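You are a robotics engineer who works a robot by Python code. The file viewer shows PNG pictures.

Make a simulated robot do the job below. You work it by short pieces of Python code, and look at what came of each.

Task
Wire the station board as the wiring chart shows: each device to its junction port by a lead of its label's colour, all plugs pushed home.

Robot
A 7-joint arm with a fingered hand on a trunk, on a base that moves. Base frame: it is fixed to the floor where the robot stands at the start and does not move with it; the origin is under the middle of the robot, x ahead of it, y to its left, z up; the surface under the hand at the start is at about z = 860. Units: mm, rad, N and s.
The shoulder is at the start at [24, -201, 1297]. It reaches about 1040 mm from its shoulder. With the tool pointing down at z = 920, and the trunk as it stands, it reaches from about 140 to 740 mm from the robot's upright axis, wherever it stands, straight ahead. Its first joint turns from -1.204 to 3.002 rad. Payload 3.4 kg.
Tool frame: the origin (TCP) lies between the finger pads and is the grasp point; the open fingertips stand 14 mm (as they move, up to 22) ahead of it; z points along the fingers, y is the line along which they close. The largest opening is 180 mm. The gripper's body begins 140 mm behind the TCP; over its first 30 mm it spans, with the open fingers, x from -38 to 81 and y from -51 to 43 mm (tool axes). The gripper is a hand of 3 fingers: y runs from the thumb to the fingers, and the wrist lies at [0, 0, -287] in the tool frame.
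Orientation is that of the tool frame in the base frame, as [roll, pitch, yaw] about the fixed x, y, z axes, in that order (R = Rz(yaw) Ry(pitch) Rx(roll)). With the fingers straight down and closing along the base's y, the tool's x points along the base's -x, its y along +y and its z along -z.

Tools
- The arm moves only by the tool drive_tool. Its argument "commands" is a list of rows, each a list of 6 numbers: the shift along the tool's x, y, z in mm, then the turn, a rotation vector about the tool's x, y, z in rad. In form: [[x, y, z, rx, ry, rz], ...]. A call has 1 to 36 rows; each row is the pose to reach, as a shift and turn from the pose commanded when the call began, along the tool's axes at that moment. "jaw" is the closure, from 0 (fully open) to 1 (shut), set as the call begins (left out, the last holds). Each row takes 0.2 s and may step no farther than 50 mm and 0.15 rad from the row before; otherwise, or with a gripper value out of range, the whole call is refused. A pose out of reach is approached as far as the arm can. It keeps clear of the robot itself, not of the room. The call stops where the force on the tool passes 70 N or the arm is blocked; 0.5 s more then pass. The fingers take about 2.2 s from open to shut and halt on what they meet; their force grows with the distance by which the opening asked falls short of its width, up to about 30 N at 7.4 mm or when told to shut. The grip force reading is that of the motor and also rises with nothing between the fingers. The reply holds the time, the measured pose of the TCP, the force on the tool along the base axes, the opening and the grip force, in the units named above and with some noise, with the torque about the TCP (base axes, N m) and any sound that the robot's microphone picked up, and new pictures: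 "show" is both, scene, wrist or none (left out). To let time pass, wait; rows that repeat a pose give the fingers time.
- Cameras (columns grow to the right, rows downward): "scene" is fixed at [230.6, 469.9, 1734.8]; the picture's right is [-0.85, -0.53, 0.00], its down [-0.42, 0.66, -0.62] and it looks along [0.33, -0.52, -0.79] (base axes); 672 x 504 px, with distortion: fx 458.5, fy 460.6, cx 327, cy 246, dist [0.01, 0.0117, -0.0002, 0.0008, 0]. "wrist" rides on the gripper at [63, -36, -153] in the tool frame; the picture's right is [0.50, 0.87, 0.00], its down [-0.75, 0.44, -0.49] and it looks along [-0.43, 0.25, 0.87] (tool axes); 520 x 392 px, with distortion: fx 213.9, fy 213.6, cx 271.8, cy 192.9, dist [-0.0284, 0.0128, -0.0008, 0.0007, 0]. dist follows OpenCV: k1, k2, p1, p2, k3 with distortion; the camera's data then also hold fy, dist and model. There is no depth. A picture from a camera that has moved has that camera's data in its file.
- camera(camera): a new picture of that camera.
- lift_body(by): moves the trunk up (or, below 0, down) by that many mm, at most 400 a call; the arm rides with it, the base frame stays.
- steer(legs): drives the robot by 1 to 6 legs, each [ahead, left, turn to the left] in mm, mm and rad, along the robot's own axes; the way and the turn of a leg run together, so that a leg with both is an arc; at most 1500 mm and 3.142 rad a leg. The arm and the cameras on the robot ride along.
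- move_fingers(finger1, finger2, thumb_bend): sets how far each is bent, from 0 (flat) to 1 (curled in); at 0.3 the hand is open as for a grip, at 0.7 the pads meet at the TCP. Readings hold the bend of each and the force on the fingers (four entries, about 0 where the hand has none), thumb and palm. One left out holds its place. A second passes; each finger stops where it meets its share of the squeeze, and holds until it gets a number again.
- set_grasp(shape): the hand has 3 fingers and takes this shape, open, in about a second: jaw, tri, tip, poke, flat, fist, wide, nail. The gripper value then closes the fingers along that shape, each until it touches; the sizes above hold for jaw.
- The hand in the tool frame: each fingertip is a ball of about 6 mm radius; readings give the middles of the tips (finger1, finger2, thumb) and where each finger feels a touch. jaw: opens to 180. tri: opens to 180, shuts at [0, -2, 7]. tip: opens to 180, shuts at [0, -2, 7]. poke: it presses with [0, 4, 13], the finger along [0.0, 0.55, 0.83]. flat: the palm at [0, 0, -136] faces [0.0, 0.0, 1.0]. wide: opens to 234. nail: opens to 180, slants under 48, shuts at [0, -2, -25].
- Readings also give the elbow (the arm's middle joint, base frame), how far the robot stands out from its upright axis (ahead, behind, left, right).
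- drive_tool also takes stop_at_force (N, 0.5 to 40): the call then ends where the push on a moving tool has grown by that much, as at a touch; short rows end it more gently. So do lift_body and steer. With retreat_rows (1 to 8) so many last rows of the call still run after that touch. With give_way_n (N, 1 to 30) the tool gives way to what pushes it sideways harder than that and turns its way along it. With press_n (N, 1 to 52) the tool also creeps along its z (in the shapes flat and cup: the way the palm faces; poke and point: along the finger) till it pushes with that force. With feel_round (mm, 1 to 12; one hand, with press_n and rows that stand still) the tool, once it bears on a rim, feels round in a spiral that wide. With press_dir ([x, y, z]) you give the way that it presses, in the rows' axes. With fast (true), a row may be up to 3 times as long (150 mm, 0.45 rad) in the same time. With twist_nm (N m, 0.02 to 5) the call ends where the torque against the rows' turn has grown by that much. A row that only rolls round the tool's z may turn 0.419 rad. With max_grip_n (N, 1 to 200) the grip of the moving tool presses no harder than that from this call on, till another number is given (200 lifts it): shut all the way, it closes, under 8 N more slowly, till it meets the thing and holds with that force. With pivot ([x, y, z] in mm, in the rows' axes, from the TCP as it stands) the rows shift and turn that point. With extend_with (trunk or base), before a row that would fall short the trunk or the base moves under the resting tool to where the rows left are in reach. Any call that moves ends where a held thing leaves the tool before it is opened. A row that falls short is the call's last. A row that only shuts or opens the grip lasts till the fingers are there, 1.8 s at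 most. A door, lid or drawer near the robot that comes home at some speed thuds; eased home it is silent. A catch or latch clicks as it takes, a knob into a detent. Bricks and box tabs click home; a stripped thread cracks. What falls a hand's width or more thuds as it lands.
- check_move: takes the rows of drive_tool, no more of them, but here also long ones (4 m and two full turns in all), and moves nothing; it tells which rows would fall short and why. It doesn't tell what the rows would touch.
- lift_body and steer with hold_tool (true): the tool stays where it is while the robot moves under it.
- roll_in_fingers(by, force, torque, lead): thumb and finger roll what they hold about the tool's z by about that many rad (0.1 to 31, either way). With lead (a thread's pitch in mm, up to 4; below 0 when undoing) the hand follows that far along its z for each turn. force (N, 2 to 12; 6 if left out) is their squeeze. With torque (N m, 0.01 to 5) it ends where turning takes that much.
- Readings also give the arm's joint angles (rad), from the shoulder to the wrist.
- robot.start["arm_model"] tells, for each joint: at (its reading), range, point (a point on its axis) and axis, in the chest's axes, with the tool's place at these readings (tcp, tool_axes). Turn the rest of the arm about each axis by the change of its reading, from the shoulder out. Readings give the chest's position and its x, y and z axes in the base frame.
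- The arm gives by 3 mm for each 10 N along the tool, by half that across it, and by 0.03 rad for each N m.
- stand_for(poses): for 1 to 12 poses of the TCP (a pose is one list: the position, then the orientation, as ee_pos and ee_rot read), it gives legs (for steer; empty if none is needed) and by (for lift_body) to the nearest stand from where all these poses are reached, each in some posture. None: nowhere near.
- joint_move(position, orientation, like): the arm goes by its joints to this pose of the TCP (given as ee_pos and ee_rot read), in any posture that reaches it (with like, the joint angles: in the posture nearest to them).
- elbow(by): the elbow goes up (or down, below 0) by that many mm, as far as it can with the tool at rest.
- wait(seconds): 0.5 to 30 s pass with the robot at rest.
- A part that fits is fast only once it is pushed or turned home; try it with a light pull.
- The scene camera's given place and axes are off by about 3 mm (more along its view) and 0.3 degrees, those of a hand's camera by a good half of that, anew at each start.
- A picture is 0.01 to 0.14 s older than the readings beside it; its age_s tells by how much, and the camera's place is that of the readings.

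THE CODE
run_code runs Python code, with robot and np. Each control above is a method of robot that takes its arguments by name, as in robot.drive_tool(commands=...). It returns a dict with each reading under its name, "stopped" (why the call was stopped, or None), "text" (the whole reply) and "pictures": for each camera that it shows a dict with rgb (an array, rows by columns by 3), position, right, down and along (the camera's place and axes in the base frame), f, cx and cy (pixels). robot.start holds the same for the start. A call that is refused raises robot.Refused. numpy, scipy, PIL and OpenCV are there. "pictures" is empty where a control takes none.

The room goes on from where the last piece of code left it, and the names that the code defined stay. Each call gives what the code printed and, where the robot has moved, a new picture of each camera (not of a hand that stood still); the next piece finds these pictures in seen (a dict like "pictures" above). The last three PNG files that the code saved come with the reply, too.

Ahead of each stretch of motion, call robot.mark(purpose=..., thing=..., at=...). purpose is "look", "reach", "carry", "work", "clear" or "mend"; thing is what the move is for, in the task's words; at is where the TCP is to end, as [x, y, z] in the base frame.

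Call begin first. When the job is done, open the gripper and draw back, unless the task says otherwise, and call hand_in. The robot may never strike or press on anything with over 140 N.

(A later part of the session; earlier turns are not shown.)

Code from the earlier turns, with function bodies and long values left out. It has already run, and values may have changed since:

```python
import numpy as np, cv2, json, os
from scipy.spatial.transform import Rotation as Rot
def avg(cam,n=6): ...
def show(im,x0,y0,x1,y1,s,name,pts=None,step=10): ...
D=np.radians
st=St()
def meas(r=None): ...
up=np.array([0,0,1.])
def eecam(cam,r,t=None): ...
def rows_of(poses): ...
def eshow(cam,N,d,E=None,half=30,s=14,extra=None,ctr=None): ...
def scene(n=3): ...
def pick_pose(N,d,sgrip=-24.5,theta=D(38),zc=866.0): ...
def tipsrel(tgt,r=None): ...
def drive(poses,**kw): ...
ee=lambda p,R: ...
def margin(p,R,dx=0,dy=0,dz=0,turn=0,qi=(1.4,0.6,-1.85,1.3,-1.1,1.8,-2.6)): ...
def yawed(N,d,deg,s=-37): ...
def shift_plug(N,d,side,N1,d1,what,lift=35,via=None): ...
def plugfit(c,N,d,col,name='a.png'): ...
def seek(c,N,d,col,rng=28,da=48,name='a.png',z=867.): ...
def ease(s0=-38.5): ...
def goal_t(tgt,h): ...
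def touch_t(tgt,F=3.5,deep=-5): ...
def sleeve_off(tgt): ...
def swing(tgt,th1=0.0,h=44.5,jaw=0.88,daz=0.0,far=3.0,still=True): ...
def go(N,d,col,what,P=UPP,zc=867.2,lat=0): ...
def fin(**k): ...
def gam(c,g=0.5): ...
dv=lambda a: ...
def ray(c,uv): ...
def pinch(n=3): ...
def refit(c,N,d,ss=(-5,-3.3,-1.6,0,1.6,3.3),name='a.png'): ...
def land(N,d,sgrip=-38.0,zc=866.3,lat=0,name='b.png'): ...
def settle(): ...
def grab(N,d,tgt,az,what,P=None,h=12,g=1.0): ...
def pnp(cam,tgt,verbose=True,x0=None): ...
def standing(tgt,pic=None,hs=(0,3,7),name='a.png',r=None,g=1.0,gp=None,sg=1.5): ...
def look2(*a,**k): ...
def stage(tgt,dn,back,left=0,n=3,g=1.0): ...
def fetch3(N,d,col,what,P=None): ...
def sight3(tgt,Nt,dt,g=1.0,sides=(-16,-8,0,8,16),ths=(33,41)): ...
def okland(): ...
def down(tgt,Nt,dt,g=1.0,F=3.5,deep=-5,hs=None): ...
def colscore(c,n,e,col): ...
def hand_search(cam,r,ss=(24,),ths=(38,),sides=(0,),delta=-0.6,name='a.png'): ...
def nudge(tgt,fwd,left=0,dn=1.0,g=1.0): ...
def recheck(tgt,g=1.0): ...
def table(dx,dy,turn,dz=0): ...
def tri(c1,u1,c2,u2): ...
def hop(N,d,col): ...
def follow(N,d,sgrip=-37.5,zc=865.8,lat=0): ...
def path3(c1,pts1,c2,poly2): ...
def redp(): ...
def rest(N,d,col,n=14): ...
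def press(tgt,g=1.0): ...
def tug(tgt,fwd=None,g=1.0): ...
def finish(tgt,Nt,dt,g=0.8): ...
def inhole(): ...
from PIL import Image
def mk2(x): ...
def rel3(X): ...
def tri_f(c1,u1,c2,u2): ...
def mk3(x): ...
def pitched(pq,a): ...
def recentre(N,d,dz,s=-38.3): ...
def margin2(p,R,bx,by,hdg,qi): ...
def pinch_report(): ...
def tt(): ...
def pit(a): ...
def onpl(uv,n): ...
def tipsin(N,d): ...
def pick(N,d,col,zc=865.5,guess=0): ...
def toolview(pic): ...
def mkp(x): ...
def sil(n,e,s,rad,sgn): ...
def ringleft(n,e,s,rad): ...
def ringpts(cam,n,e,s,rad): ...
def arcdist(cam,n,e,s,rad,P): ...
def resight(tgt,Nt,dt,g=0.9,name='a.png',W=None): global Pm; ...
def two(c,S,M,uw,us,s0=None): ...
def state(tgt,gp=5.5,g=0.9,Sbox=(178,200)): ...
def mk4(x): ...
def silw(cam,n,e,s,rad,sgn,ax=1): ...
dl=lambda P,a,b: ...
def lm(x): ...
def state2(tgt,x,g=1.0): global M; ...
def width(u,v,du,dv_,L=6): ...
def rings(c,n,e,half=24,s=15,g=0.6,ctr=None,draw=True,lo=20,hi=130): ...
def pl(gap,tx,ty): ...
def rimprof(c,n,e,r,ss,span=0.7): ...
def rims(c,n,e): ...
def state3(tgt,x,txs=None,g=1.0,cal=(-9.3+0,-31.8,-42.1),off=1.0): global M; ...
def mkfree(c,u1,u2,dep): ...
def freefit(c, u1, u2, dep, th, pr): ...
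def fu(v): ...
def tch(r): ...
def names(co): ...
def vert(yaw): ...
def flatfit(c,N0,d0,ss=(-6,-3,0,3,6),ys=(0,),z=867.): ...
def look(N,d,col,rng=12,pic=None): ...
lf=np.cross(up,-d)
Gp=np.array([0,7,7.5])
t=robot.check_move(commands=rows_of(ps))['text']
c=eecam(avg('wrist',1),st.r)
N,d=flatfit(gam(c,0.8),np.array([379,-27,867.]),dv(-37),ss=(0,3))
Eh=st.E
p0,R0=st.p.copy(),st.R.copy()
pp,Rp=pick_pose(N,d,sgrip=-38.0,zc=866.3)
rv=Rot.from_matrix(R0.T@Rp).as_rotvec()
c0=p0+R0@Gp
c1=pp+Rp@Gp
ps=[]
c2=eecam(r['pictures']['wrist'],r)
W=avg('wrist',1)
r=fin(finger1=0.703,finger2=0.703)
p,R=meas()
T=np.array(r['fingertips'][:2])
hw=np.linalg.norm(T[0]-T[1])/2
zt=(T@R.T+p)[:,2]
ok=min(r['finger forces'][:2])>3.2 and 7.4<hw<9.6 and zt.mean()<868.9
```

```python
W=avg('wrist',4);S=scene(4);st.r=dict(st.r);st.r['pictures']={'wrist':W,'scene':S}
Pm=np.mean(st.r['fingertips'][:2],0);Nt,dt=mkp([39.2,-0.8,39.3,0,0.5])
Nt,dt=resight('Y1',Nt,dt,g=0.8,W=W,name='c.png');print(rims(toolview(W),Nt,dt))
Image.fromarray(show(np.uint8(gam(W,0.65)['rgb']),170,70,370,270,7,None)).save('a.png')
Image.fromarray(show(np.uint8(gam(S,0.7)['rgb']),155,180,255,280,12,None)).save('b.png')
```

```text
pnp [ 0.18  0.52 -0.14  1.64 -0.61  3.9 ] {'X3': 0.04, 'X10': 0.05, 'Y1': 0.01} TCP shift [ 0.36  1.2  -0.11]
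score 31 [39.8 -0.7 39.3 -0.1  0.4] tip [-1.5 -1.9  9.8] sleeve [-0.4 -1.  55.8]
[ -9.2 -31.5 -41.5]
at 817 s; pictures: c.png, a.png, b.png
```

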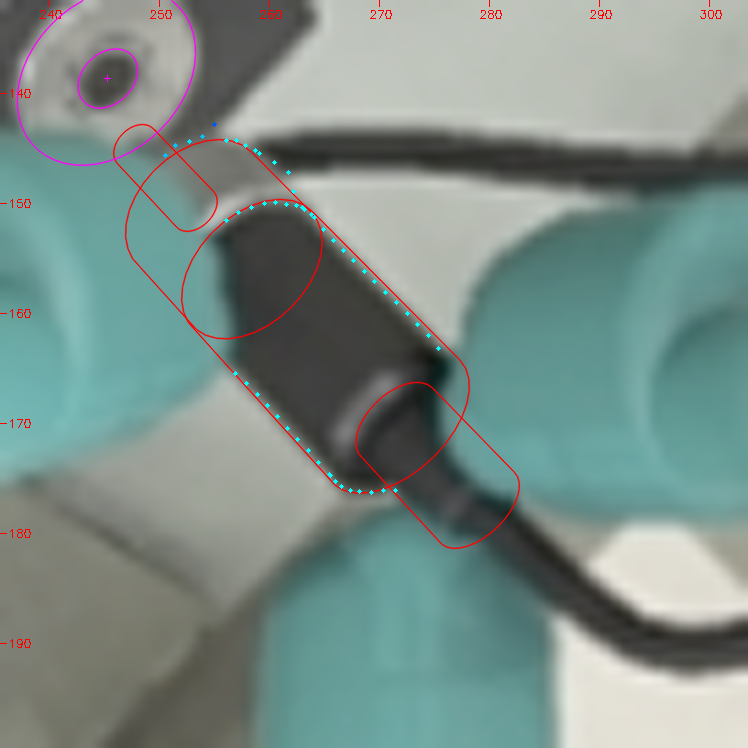

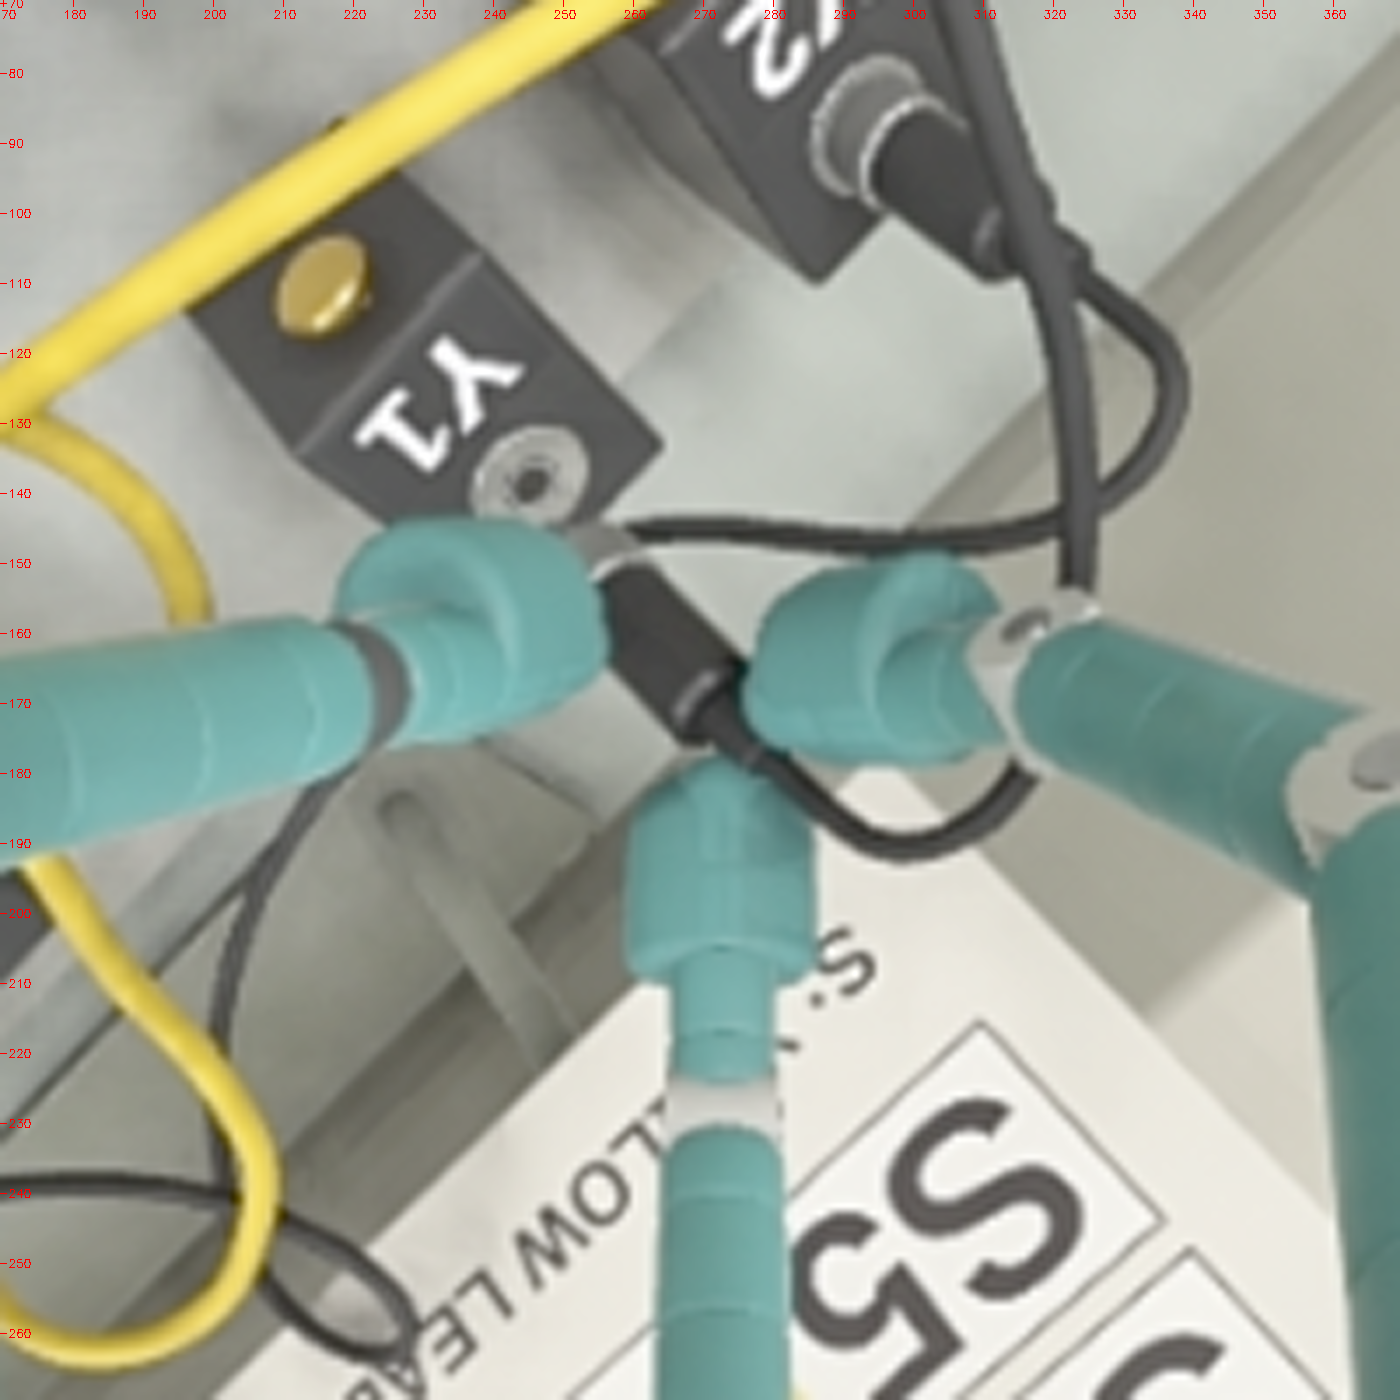

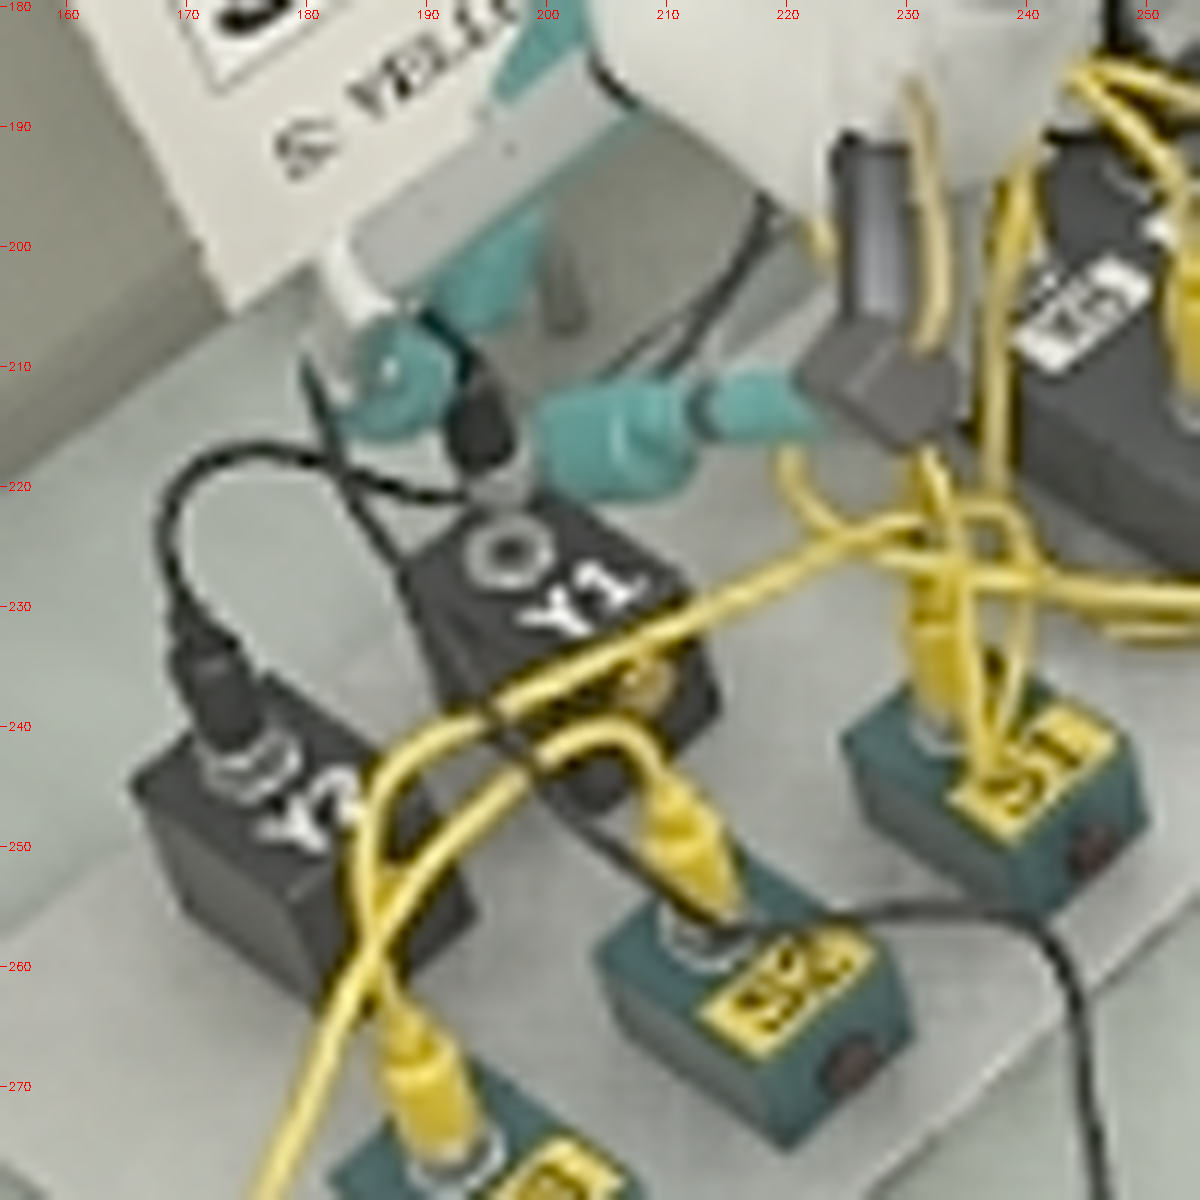

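```python
p0,R0=st.p.copy(),st.R.copy()
robot.mark(purpose='mend',thing="free Y2's cable from under the plug",at=[float(v) for v in p0+[-10,0,2]])
r=drive([(p0+[-4,-0.5,1],R0),(p0+[-9,-1,2],R0),(p0+[-10,-1,2],R0)],show='wrist');print(r['time'],r['ee_pos'],r['force'],r['finger forces'][:2],r['fingertips'][:2])
W=avg('wrist',2);S=scene(2)
Image.fromarray(show(np.uint8(gam(W,0.65)['rgb']),190,100,350,220,8,None)).save('a.png')
Image.fromarray(show(np.uint8(gam(S,0.7)['rgb']),160,190,230,245,16,None)).save('b.png')
```

```text
818.1 [848.7, 30.1, 975.2] [0.1, 1.0, 0.4] [4.4, 4.2] [[7.2, 5.8, 7.9], [-7.6, 5.3, 7.6]]
at 819 s; pictures: scene, wrist, a.png, b.png
```

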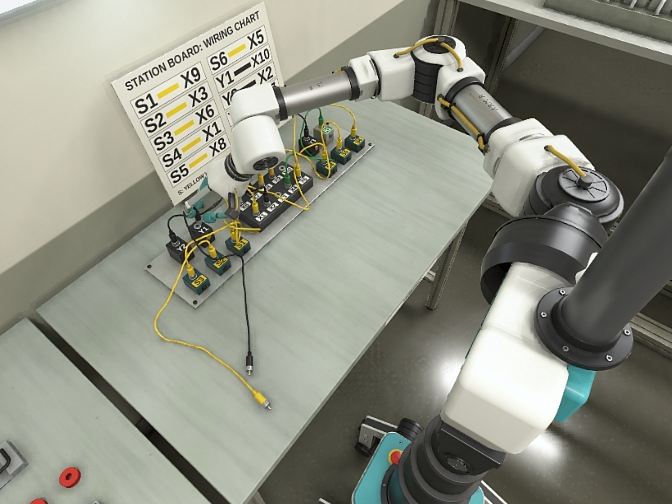

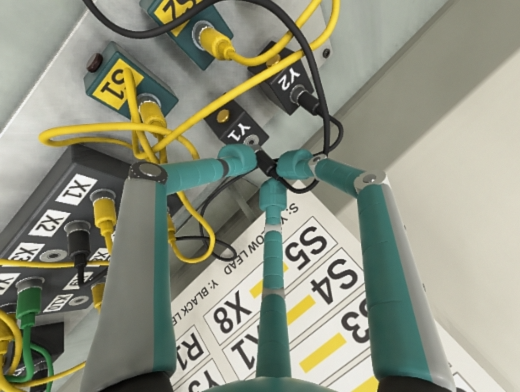

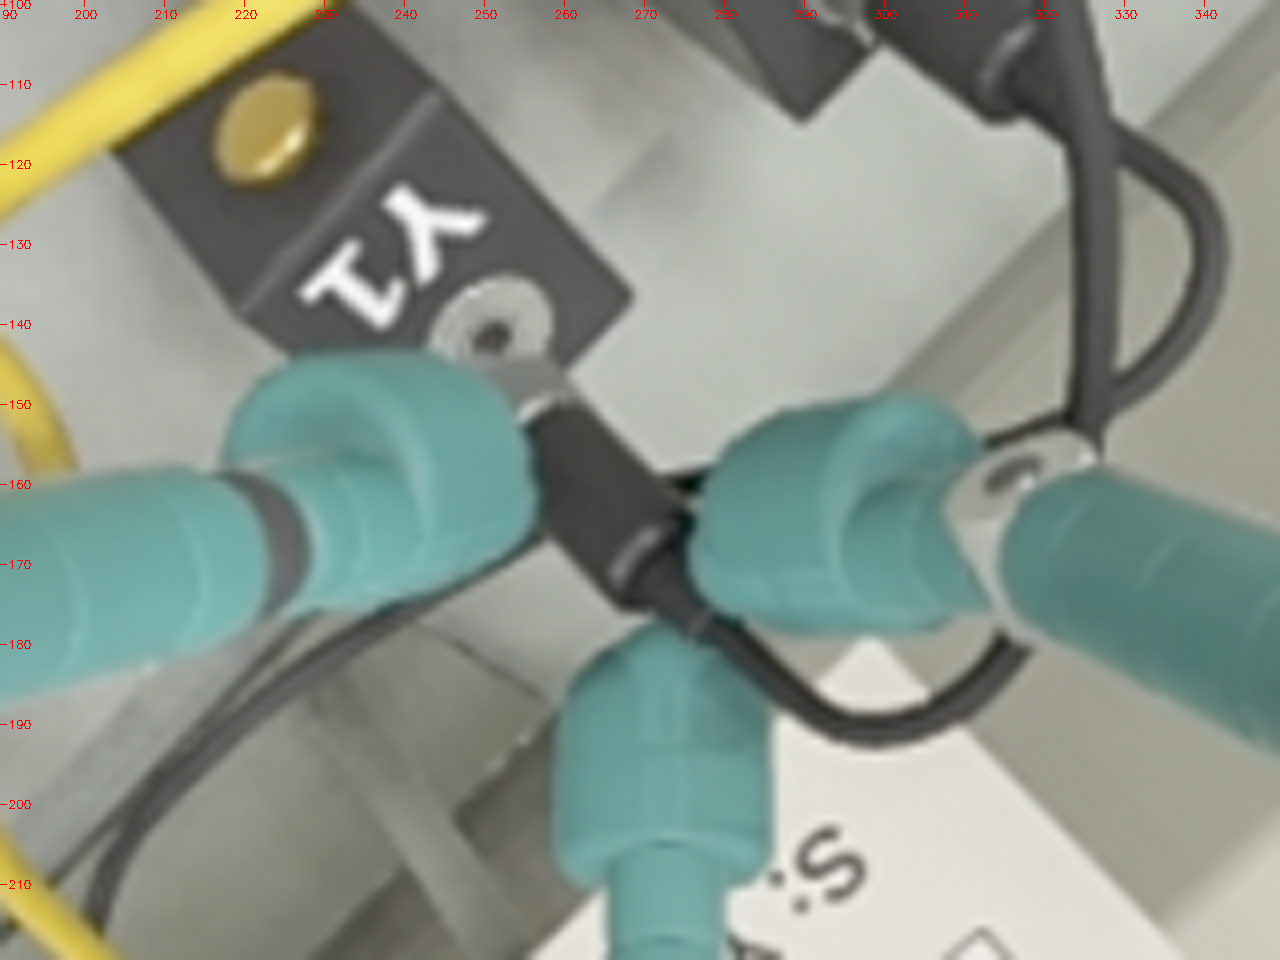

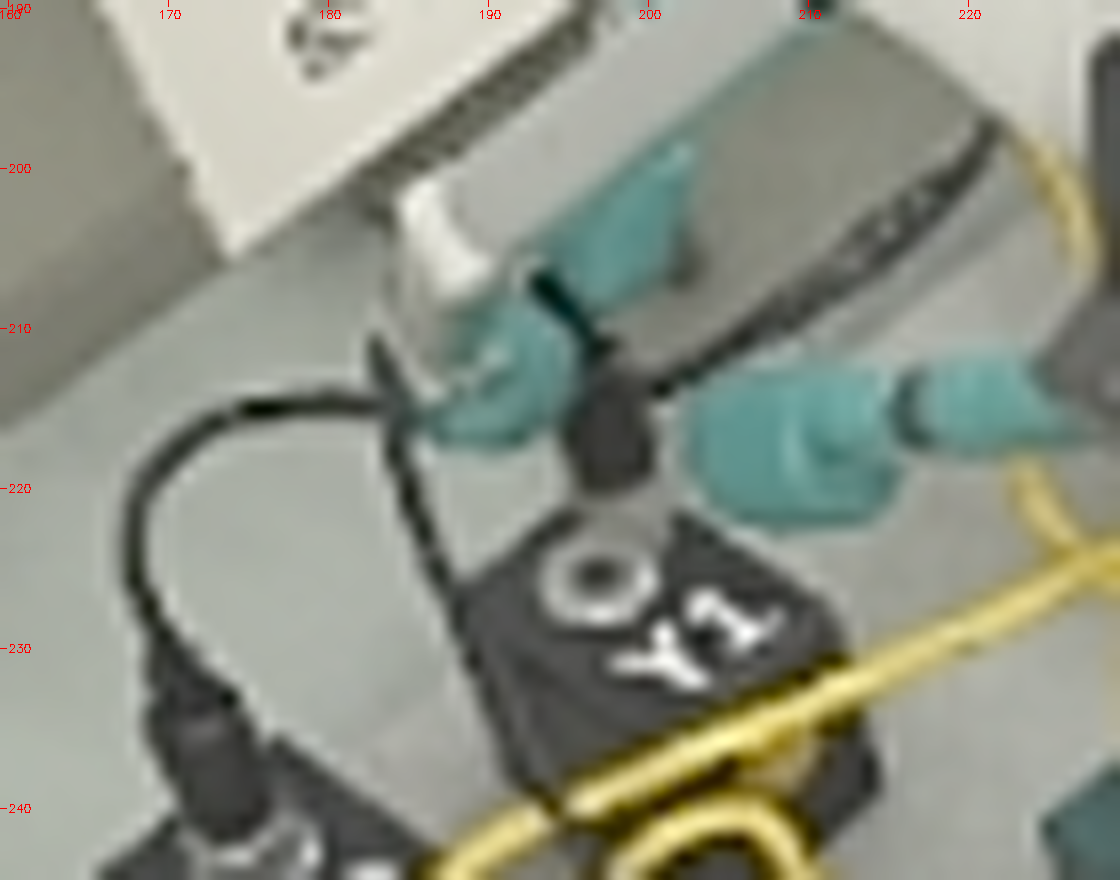

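```python
W=avg('wrist',3)
Nt,dt=resight('Y1',Nt,dt,g=0.8,W=W,name='c.png');print(rims(toolview(W),Nt,dt))
th_=np.degrees(np.arctan2(-dt[1],dt[2]))
if 36<th_<44:
    r=down('Y1',Nt,dt,g=0.8,hs=[8.5,5.5,2.8,0.9,-0.6,-2,-3.4,-5]);print(inhole())
```

```text
pnp [ 0.15  0.77  0.54  1.79 -1.48  4.14] {'X3': 0.08, 'X10': 0.09, 'Y1': 0.07} TCP shift [0.42 1.5  0.69]
score 34 [39.5 -0.8 39.2  0.2  0.4] tip [-11.5  -1.6  11.6] sleeve [-10.7  -0.6  57.6]
[ -9.1 -31.5 -41.5]
touched 821.3 stopped in row 8: [861.4, 30.5, 964.4] F [-0.4, 0.2, 1.5] ff [4.7, 4.7, 0.0, 0.0, 0.1, 0.0] [[8.0, 4.4, 8.3], [-8.4, 5.9, 7.8], [-0.2, -22.5, 7.4]]
tip - socket by the readings [ 2.2 -0.8  1. ] []
   pinch rel socket (toward hand, left, up) [-1.7 -1.2 50. ] half width 8.2 F [-0.4, 0.2, 1.5] ff [4.7, 4.7] 0.1 []
score 30 (colour 12) N [ -2.88 -21.53  36.51] theta 44.1 side -4.1 tip [ -3.59 -28.47  43.68] off x 0.1 n 0.6 s -39.1 rms 0.33 n=47
score 30 (colour 12) N [ -2.86 -21.54  36.49] theta 44.2 side -4.0 tip [ -3.56 -28.49  43.64] off x 0.1 n 0.7 s -39.1 rms 0.34 n=47
score 30 (colour 12) N [ -2.78 -21.63  36.3 ] theta 44.5 side -3.9 tip [ -3.46 -28.63  43.42] off x 0.1 n 0.7 s -39.0 rms 0.33 n=46
pnp [-0.19  0.52 -1.35  2.83  0.45  4.62] {'X3': 0.09, 'X10': 0.11, 'Y1': 0.06} TCP shift [-0.08  1.42 -1.51]
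by the picture: tip (toward hand, left, up) [ 2.4 -3.9 -1.4] sleeve [-1.4 -1.2 44.4]
False
at 822 s; pictures: scene, wrist, c.png, b.png
```

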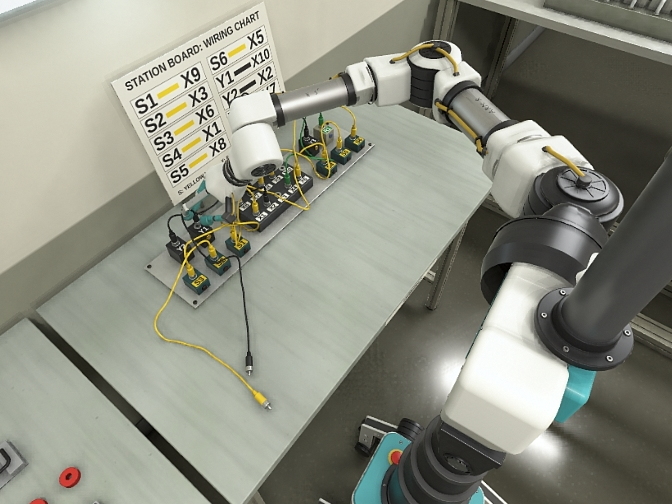

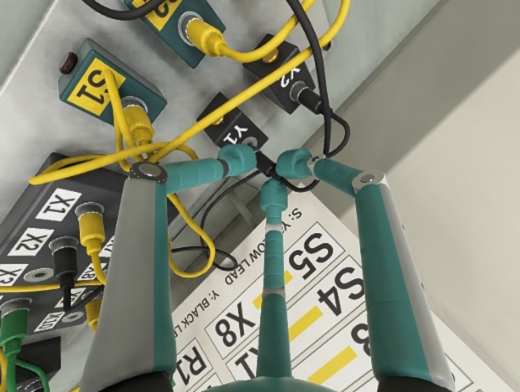

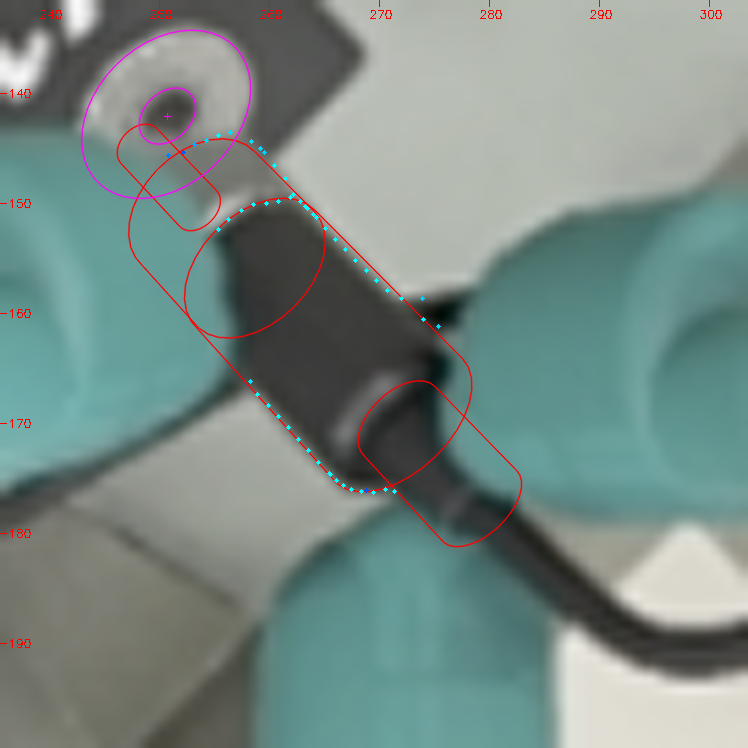

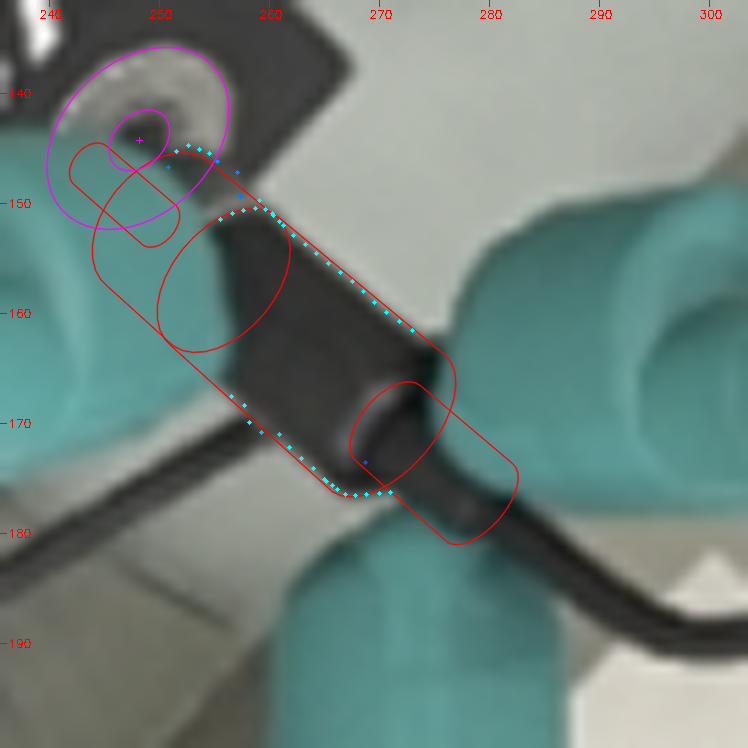

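```python
cS,p,R,n,e,n2,E,_,_=st.sv2;Nt,dt=n,e
err=st.tip2.copy();print(err)
st.p,st.R=meas();p0,R0=st.p.copy(),st.R.copy();sh=-err*[0.8,0.8,0]
r=drive([(p0+up*3.2+sh*0.3,R0),(p0+up*3.2+sh,R0)],show='wrist');print(r['time'],r['ee_pos'],r['force'],r['finger forces'][:2],r['fingertips'][:2])
W=avg('wrist',3);Nt,dt=resight('Y1',Nt,dt,g=0.8,W=W,name='c.png');print(rims(toolview(W),Nt,dt))
Image.fromarray(show(np.uint8(gam(W,0.6)['rgb']),232,130,287,185,16,None)).save('a.png')
```

```text
[-1.38 -4.37 -1.36]
822.8 [862.0, 32.6, 966.3] [-1.5, -0.9, 0.1] [4.4, 4.3] [[8.0, 4.3, 7.1], [-8.5, 4.9, 8.2]]
pnp [-0.4   1.7  -0.11  3.08  0.12  5.22] {'X3': 0.12, 'X10': 0.13, 'Y1': 0.06} TCP shift [-0.24  2.71 -0.23]
score 28 [44.1 -5.4 39.1  0.4  0.2] tip [-1.8 -2.1  1.9] sleeve [ 1.   2.5 47.6]
[ -9.9 -31.7 -41.8]
at 823 s; pictures: scene, wrist, c.png, a.png
```

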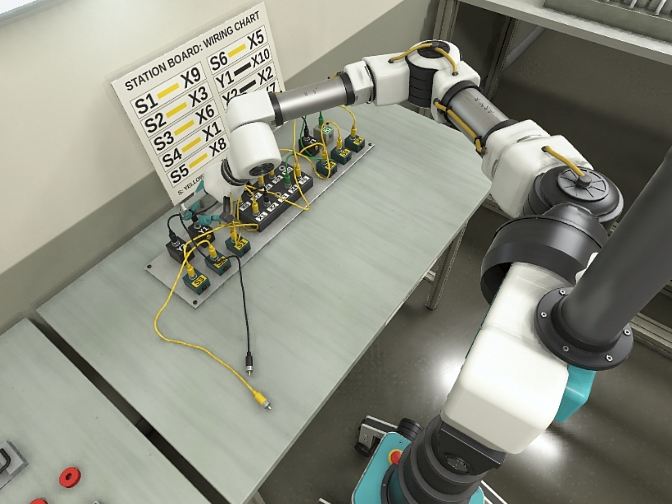

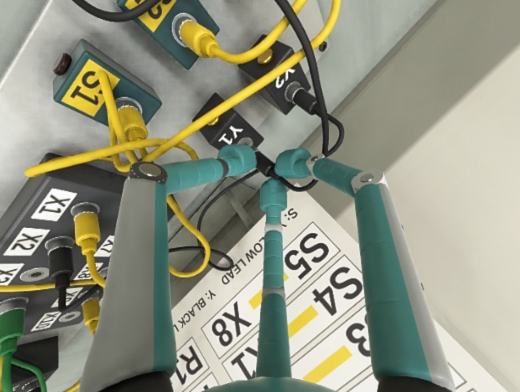

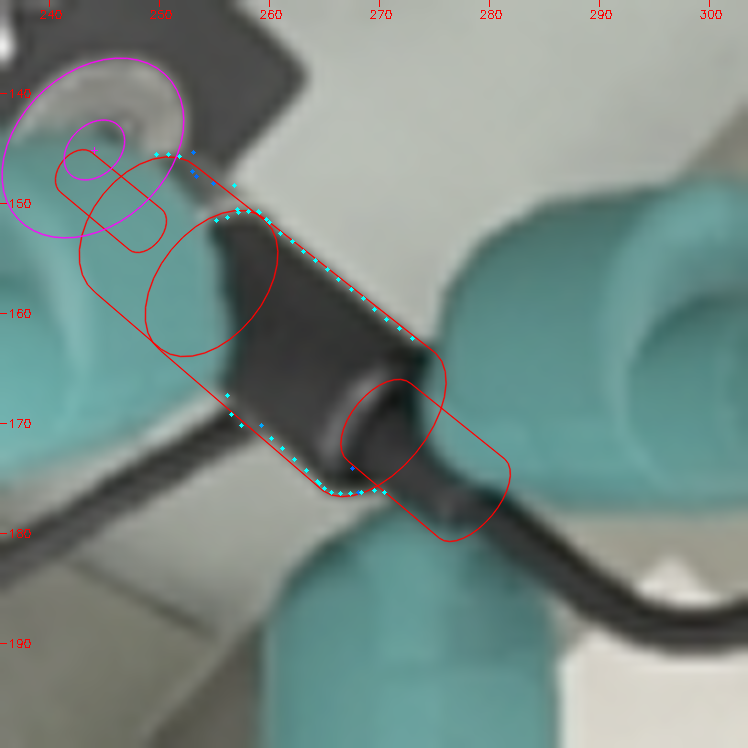

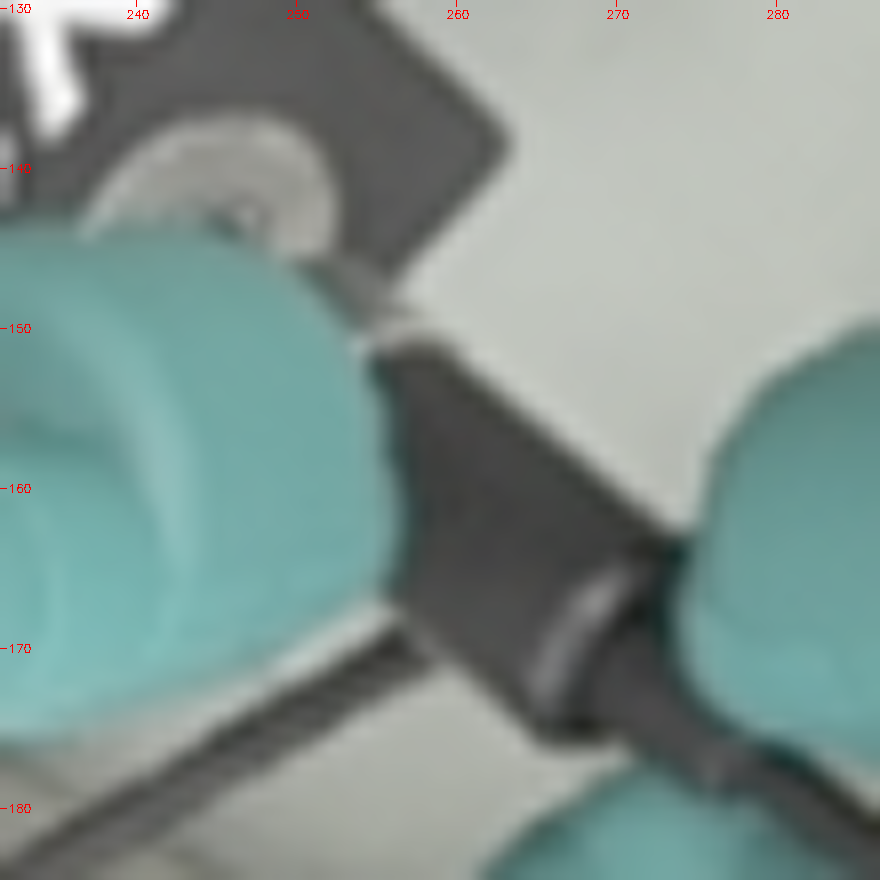

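```python
p0,R0=st.p.copy(),st.R.copy();sh=np.array([1.3,2.1,0])
robot.mark(purpose='carry',thing='black plug into Y1',at=[float(v) for v in p0+sh-up*7])
r=drive([(p0+sh-up*h,R0) for h in (0,1.5,3.2,4.8,6.3,8.0,9.5)],stop_at_force=3.5,show='wrist');print(r['time'],r['stopped'] and r['stopped'][:20],r['ee_pos'],r['force'],r['finger forces'][:2],r['fingertips'][:2],r.get('touch'))
W=avg('wrist',3);Nt,dt=resight('Y1',Nt,dt,g=0.8,W=W,name='c.png');print(rims(toolview(W),Nt,dt));st.o=tipsrel('Y1')
```

```text
824.9 stopped in row 7: th [862.7, 36.5, 960.4] [-0.3, -0.2, 2.4] [4.6, 4.6] [[8.8, 4.0, 8.2], [-7.5, 5.2, 7.8]] [[3.9, 5.1, 7.8], [-4.0, 6.2, 8.0], None]
pnp [ 0.06  0.55 -0.14  1.2   0.39  5.99] {'X3': 0.08, 'X10': 0.08} TCP shift [ 0.23  1.47 -0.23]
score 28 [42.4 -8.2 38.8 -0.2  0.2] tip [ 1.4 -1.1 -3.8] sleeve [ 2.4  5.4 41.7]
[-13.9 -32.4 -42.7]
   pinch rel socket (toward hand, left, up) [-3.8  5.2 44.8] half width 8.2 F [-0.3, -0.2, 2.4] ff [4.6, 4.6] 0.1 []
at 825 s; pictures: scene, wrist, c.png
```

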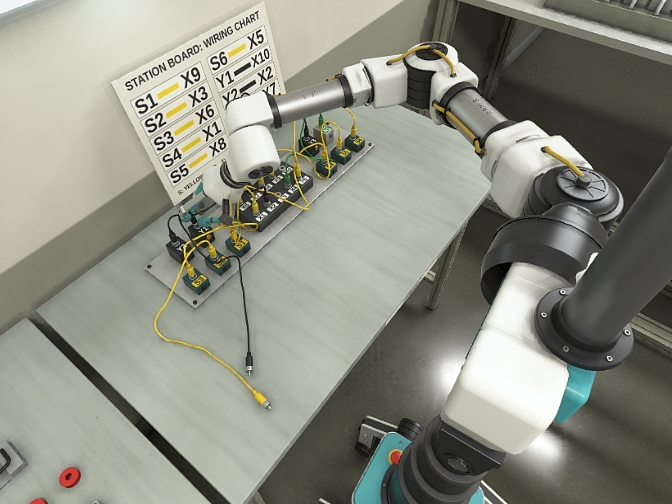

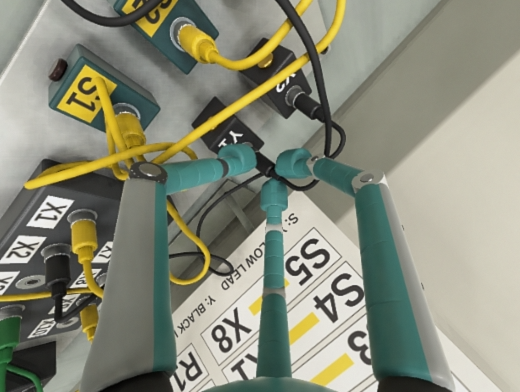

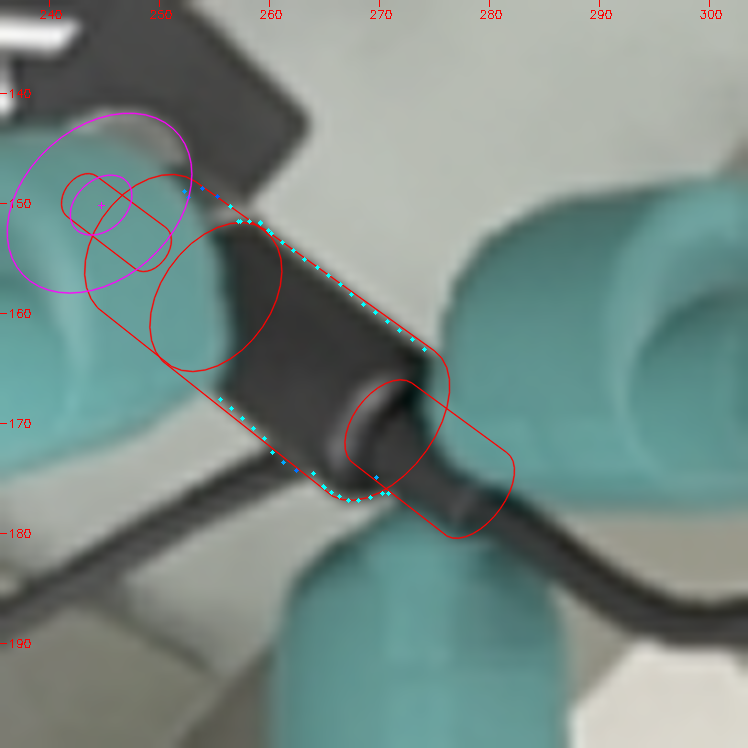

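```python
robot.mark(purpose='work',thing='press the black plug home in Y1',at=[float(v) for v in st.p+[-4,-5,-14]])
o=stage('Y1',7.5,4.6,-5.0,n=4,g=0.8);print(st.snap,st.r.get('touch'))
```

```text
826.8 None [[9.2, 5.8, 8.3], [-6.7, 7.4, 7.5]]
   pinch rel socket (toward hand, left, up) [-1.6  0.6 41.9] half width 7.9 F [0.2, 0.5, 5.2] ff [5.1, 4.0] 0.0 []
pnp [-0.68  0.98 -0.96  3.49  1.7   4.09] {'X3': 0.05, 'X10': 0.07} TCP shift [-0.71  1.87 -1.3 ]
score 34 gap 5.3 rms 0.25 sleeve (toward hand, left, up) [-4.9 -0.1 41. ]
False [[5.1, 5.4, 10.1], [-3.3, 6.6, 9.4], None]
at 827 s; pictures: scene, wrist, a.png
```

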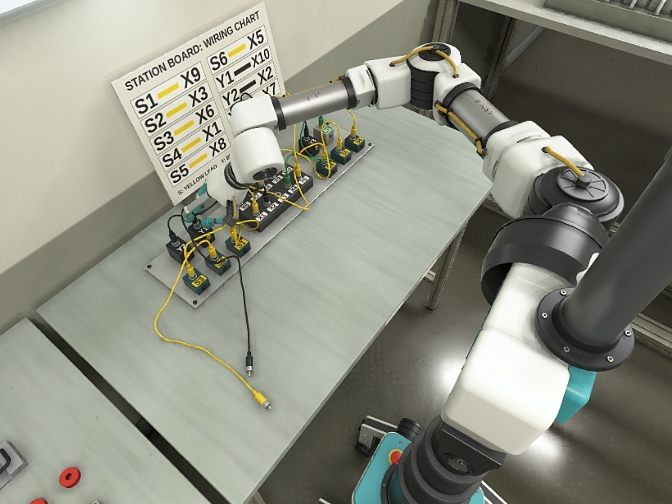

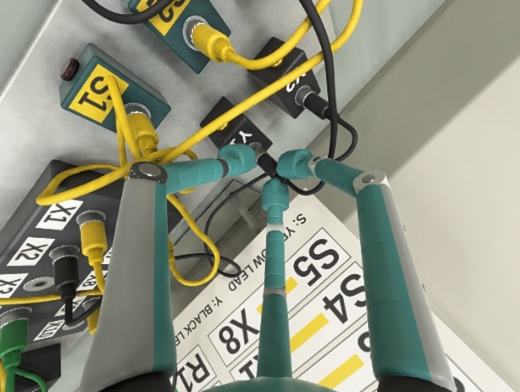

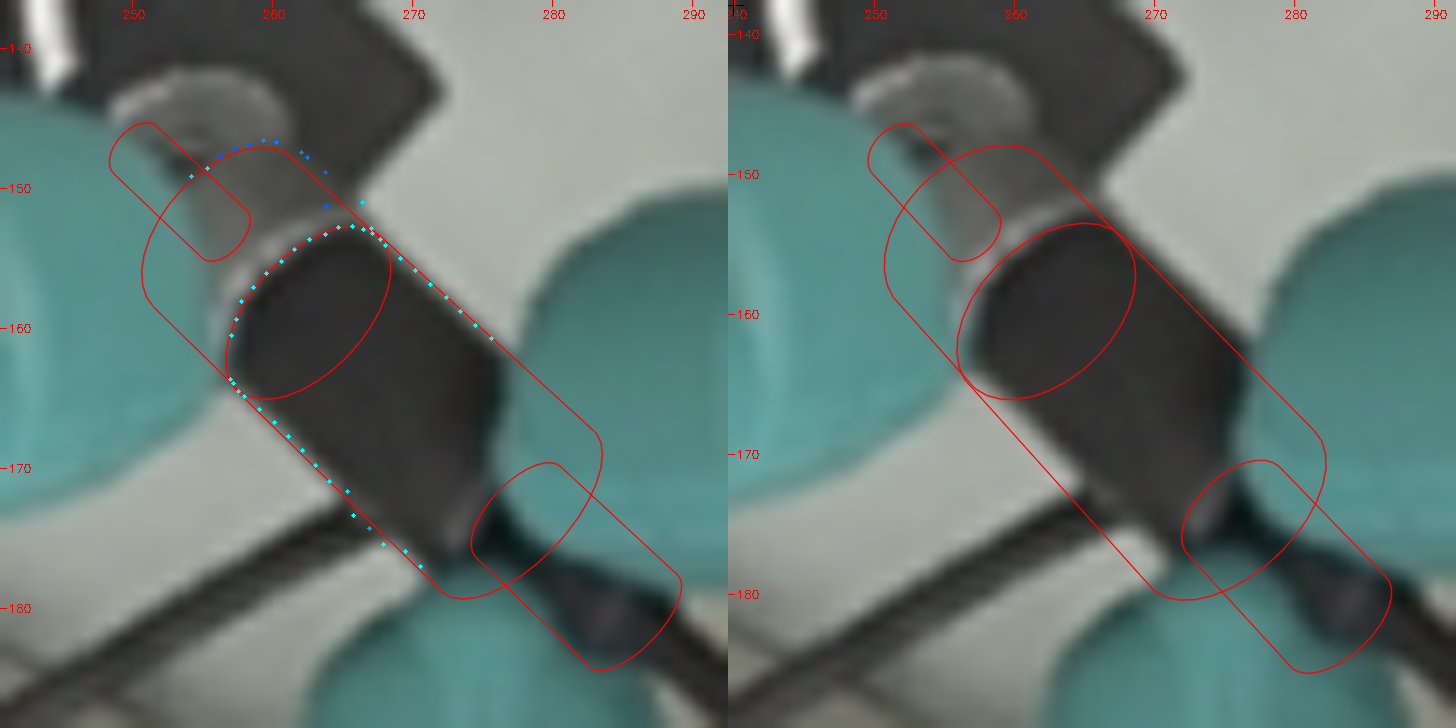

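```python
o=stage('Y1',7.5,2.2,-0.6,n=4,g=0.8);print(st.snap,st.r.get('touch'))
```

```text
828.0 None [[8.4, 8.3, 7.6], [-7.0, 9.3, 7.3]]
   pinch rel socket (toward hand, left, up) [-1.8  1.6 39.3] half width 7.7 F [0.1, 1.0, 11.6] ff [7.3, 6.2] 0.0 []
no rings
score 32 gap 4.7 rms 0.32 sleeve (toward hand, left, up) [-4.5  2.7 40.5]
False [[6.1, 7.5, 11.0], [-3.1, 7.9, 9.8], None]
at 828 s; pictures: scene, wrist, a.png
```

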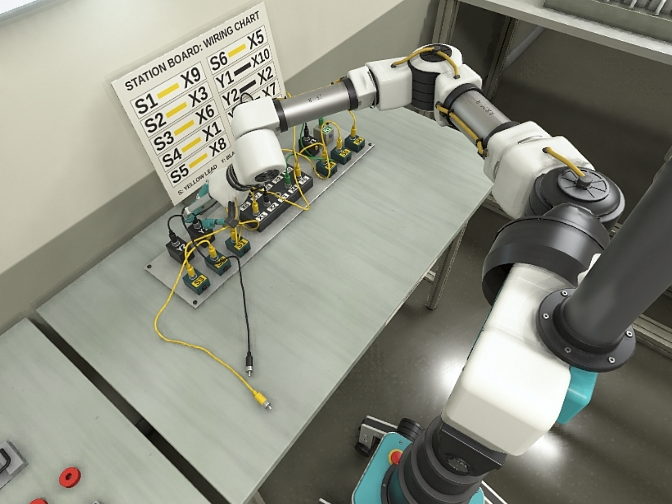

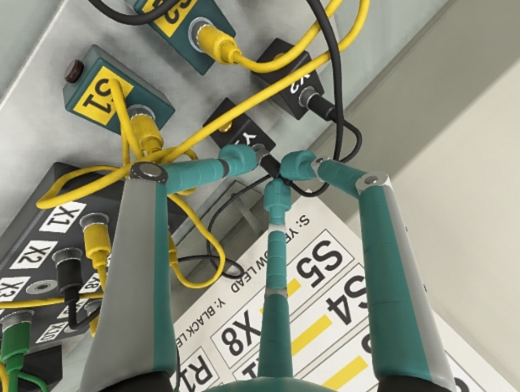

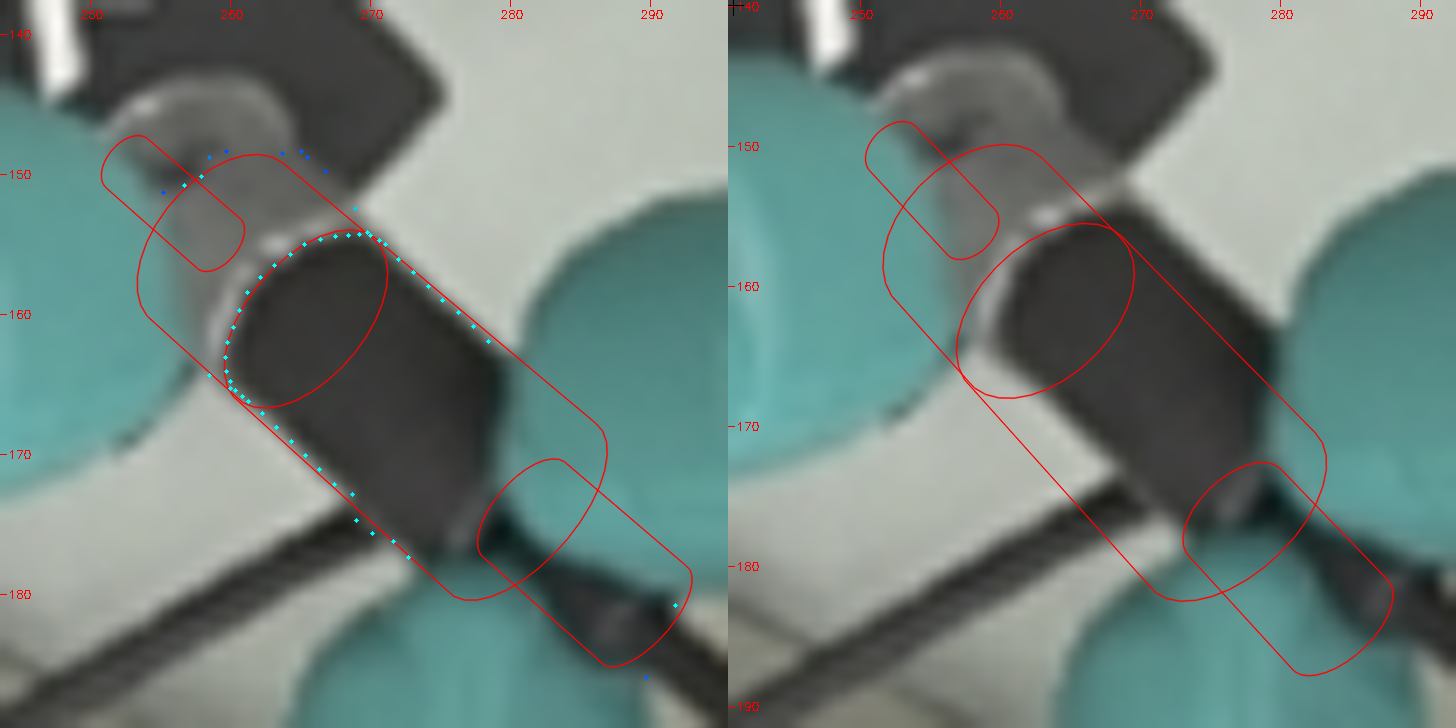

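```python
o=stage('Y1',5.8,1.8,-1.3,n=4,g=0.8);print(st.snap,st.r.get('touch'))
```

```text
829.3 None [[9.4, 11.3, 9.4], [-5.2, 11.5, 8.0]]
   pinch rel socket (toward hand, left, up) [-2.7  0.6 38.1] half width 7.3 F [-0.4, 1.4, 16.9] ff [8.6, 6.4] 0.1 []
pnp [-0.81  0.95 -0.91  2.43  1.4   2.48] {'X3': 0.02} TCP shift [-0.86  1.52 -1.17]
score 38 gap 3.7 rms 0.31 sleeve (toward hand, left, up) [-4.6 -0.2 39.4]
False [[7.4, 10.3, 11.2], [-3.6, 10.2, 10.5], None]
at 829 s; pictures: scene, wrist, a.png
```

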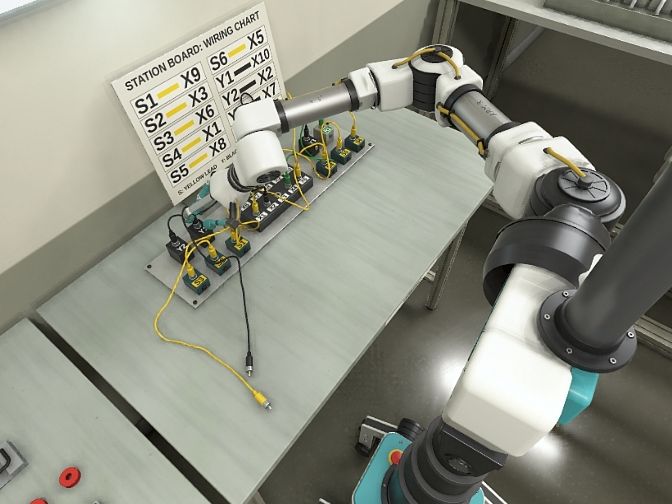

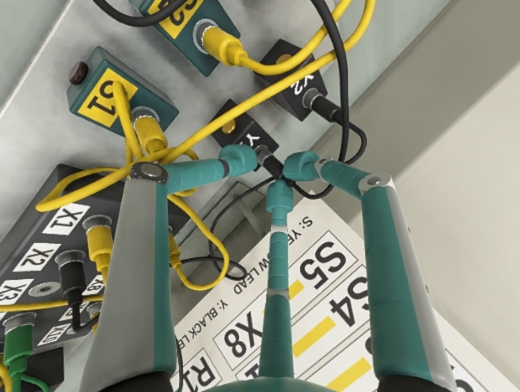

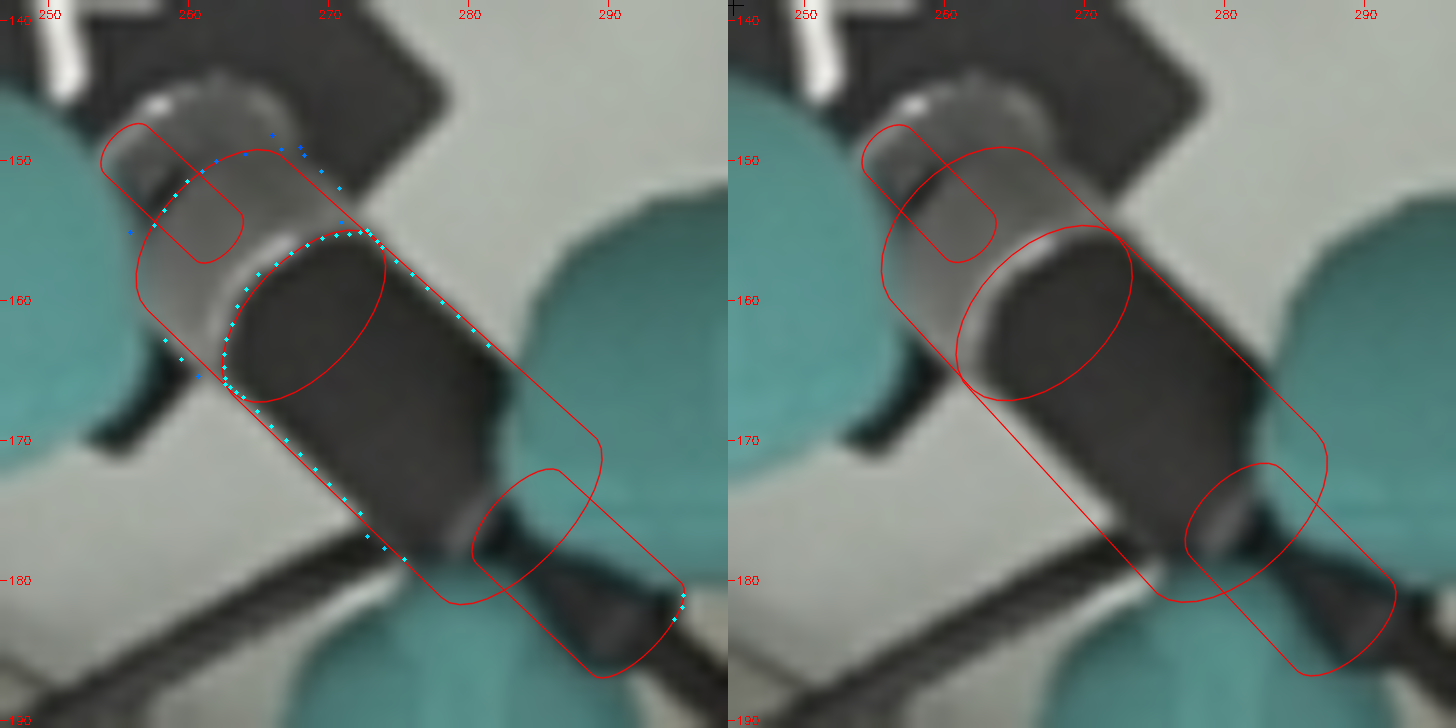

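```python
o=stage('Y1',2.8,3.6,-0.6,n=4,g=0.8);print(st.snap,st.r.get('touch'),st.r['ee_pos'])
```

```text
830.5 None [[8.8, 12.6, 9.2], [-7.3, 10.6, 8.5]]
   pinch rel socket (toward hand, left, up) [ 1.9 -1.3 34.8] half width 8.1 F [0.5, 1.8, 14.1] ff [7.0, 4.5] 0.0 ['heard: snap']
pnp [-0.17  1.07 -1.07  3.    0.64  3.72] {'X3': 0.02, 'Y1': 0.01} TCP shift [-0.11  1.87 -1.25]
score 37 gap -1.8 rms 0.44 sleeve (toward hand, left, up) [-6.4 -4.1 33.3]
True [[5.7, 11.2, 11.1], [-3.9, 10.0, 11.5], None] [852.9, 27.4, 946.4]
at 830 s; pictures: scene, wrist, a.png
```

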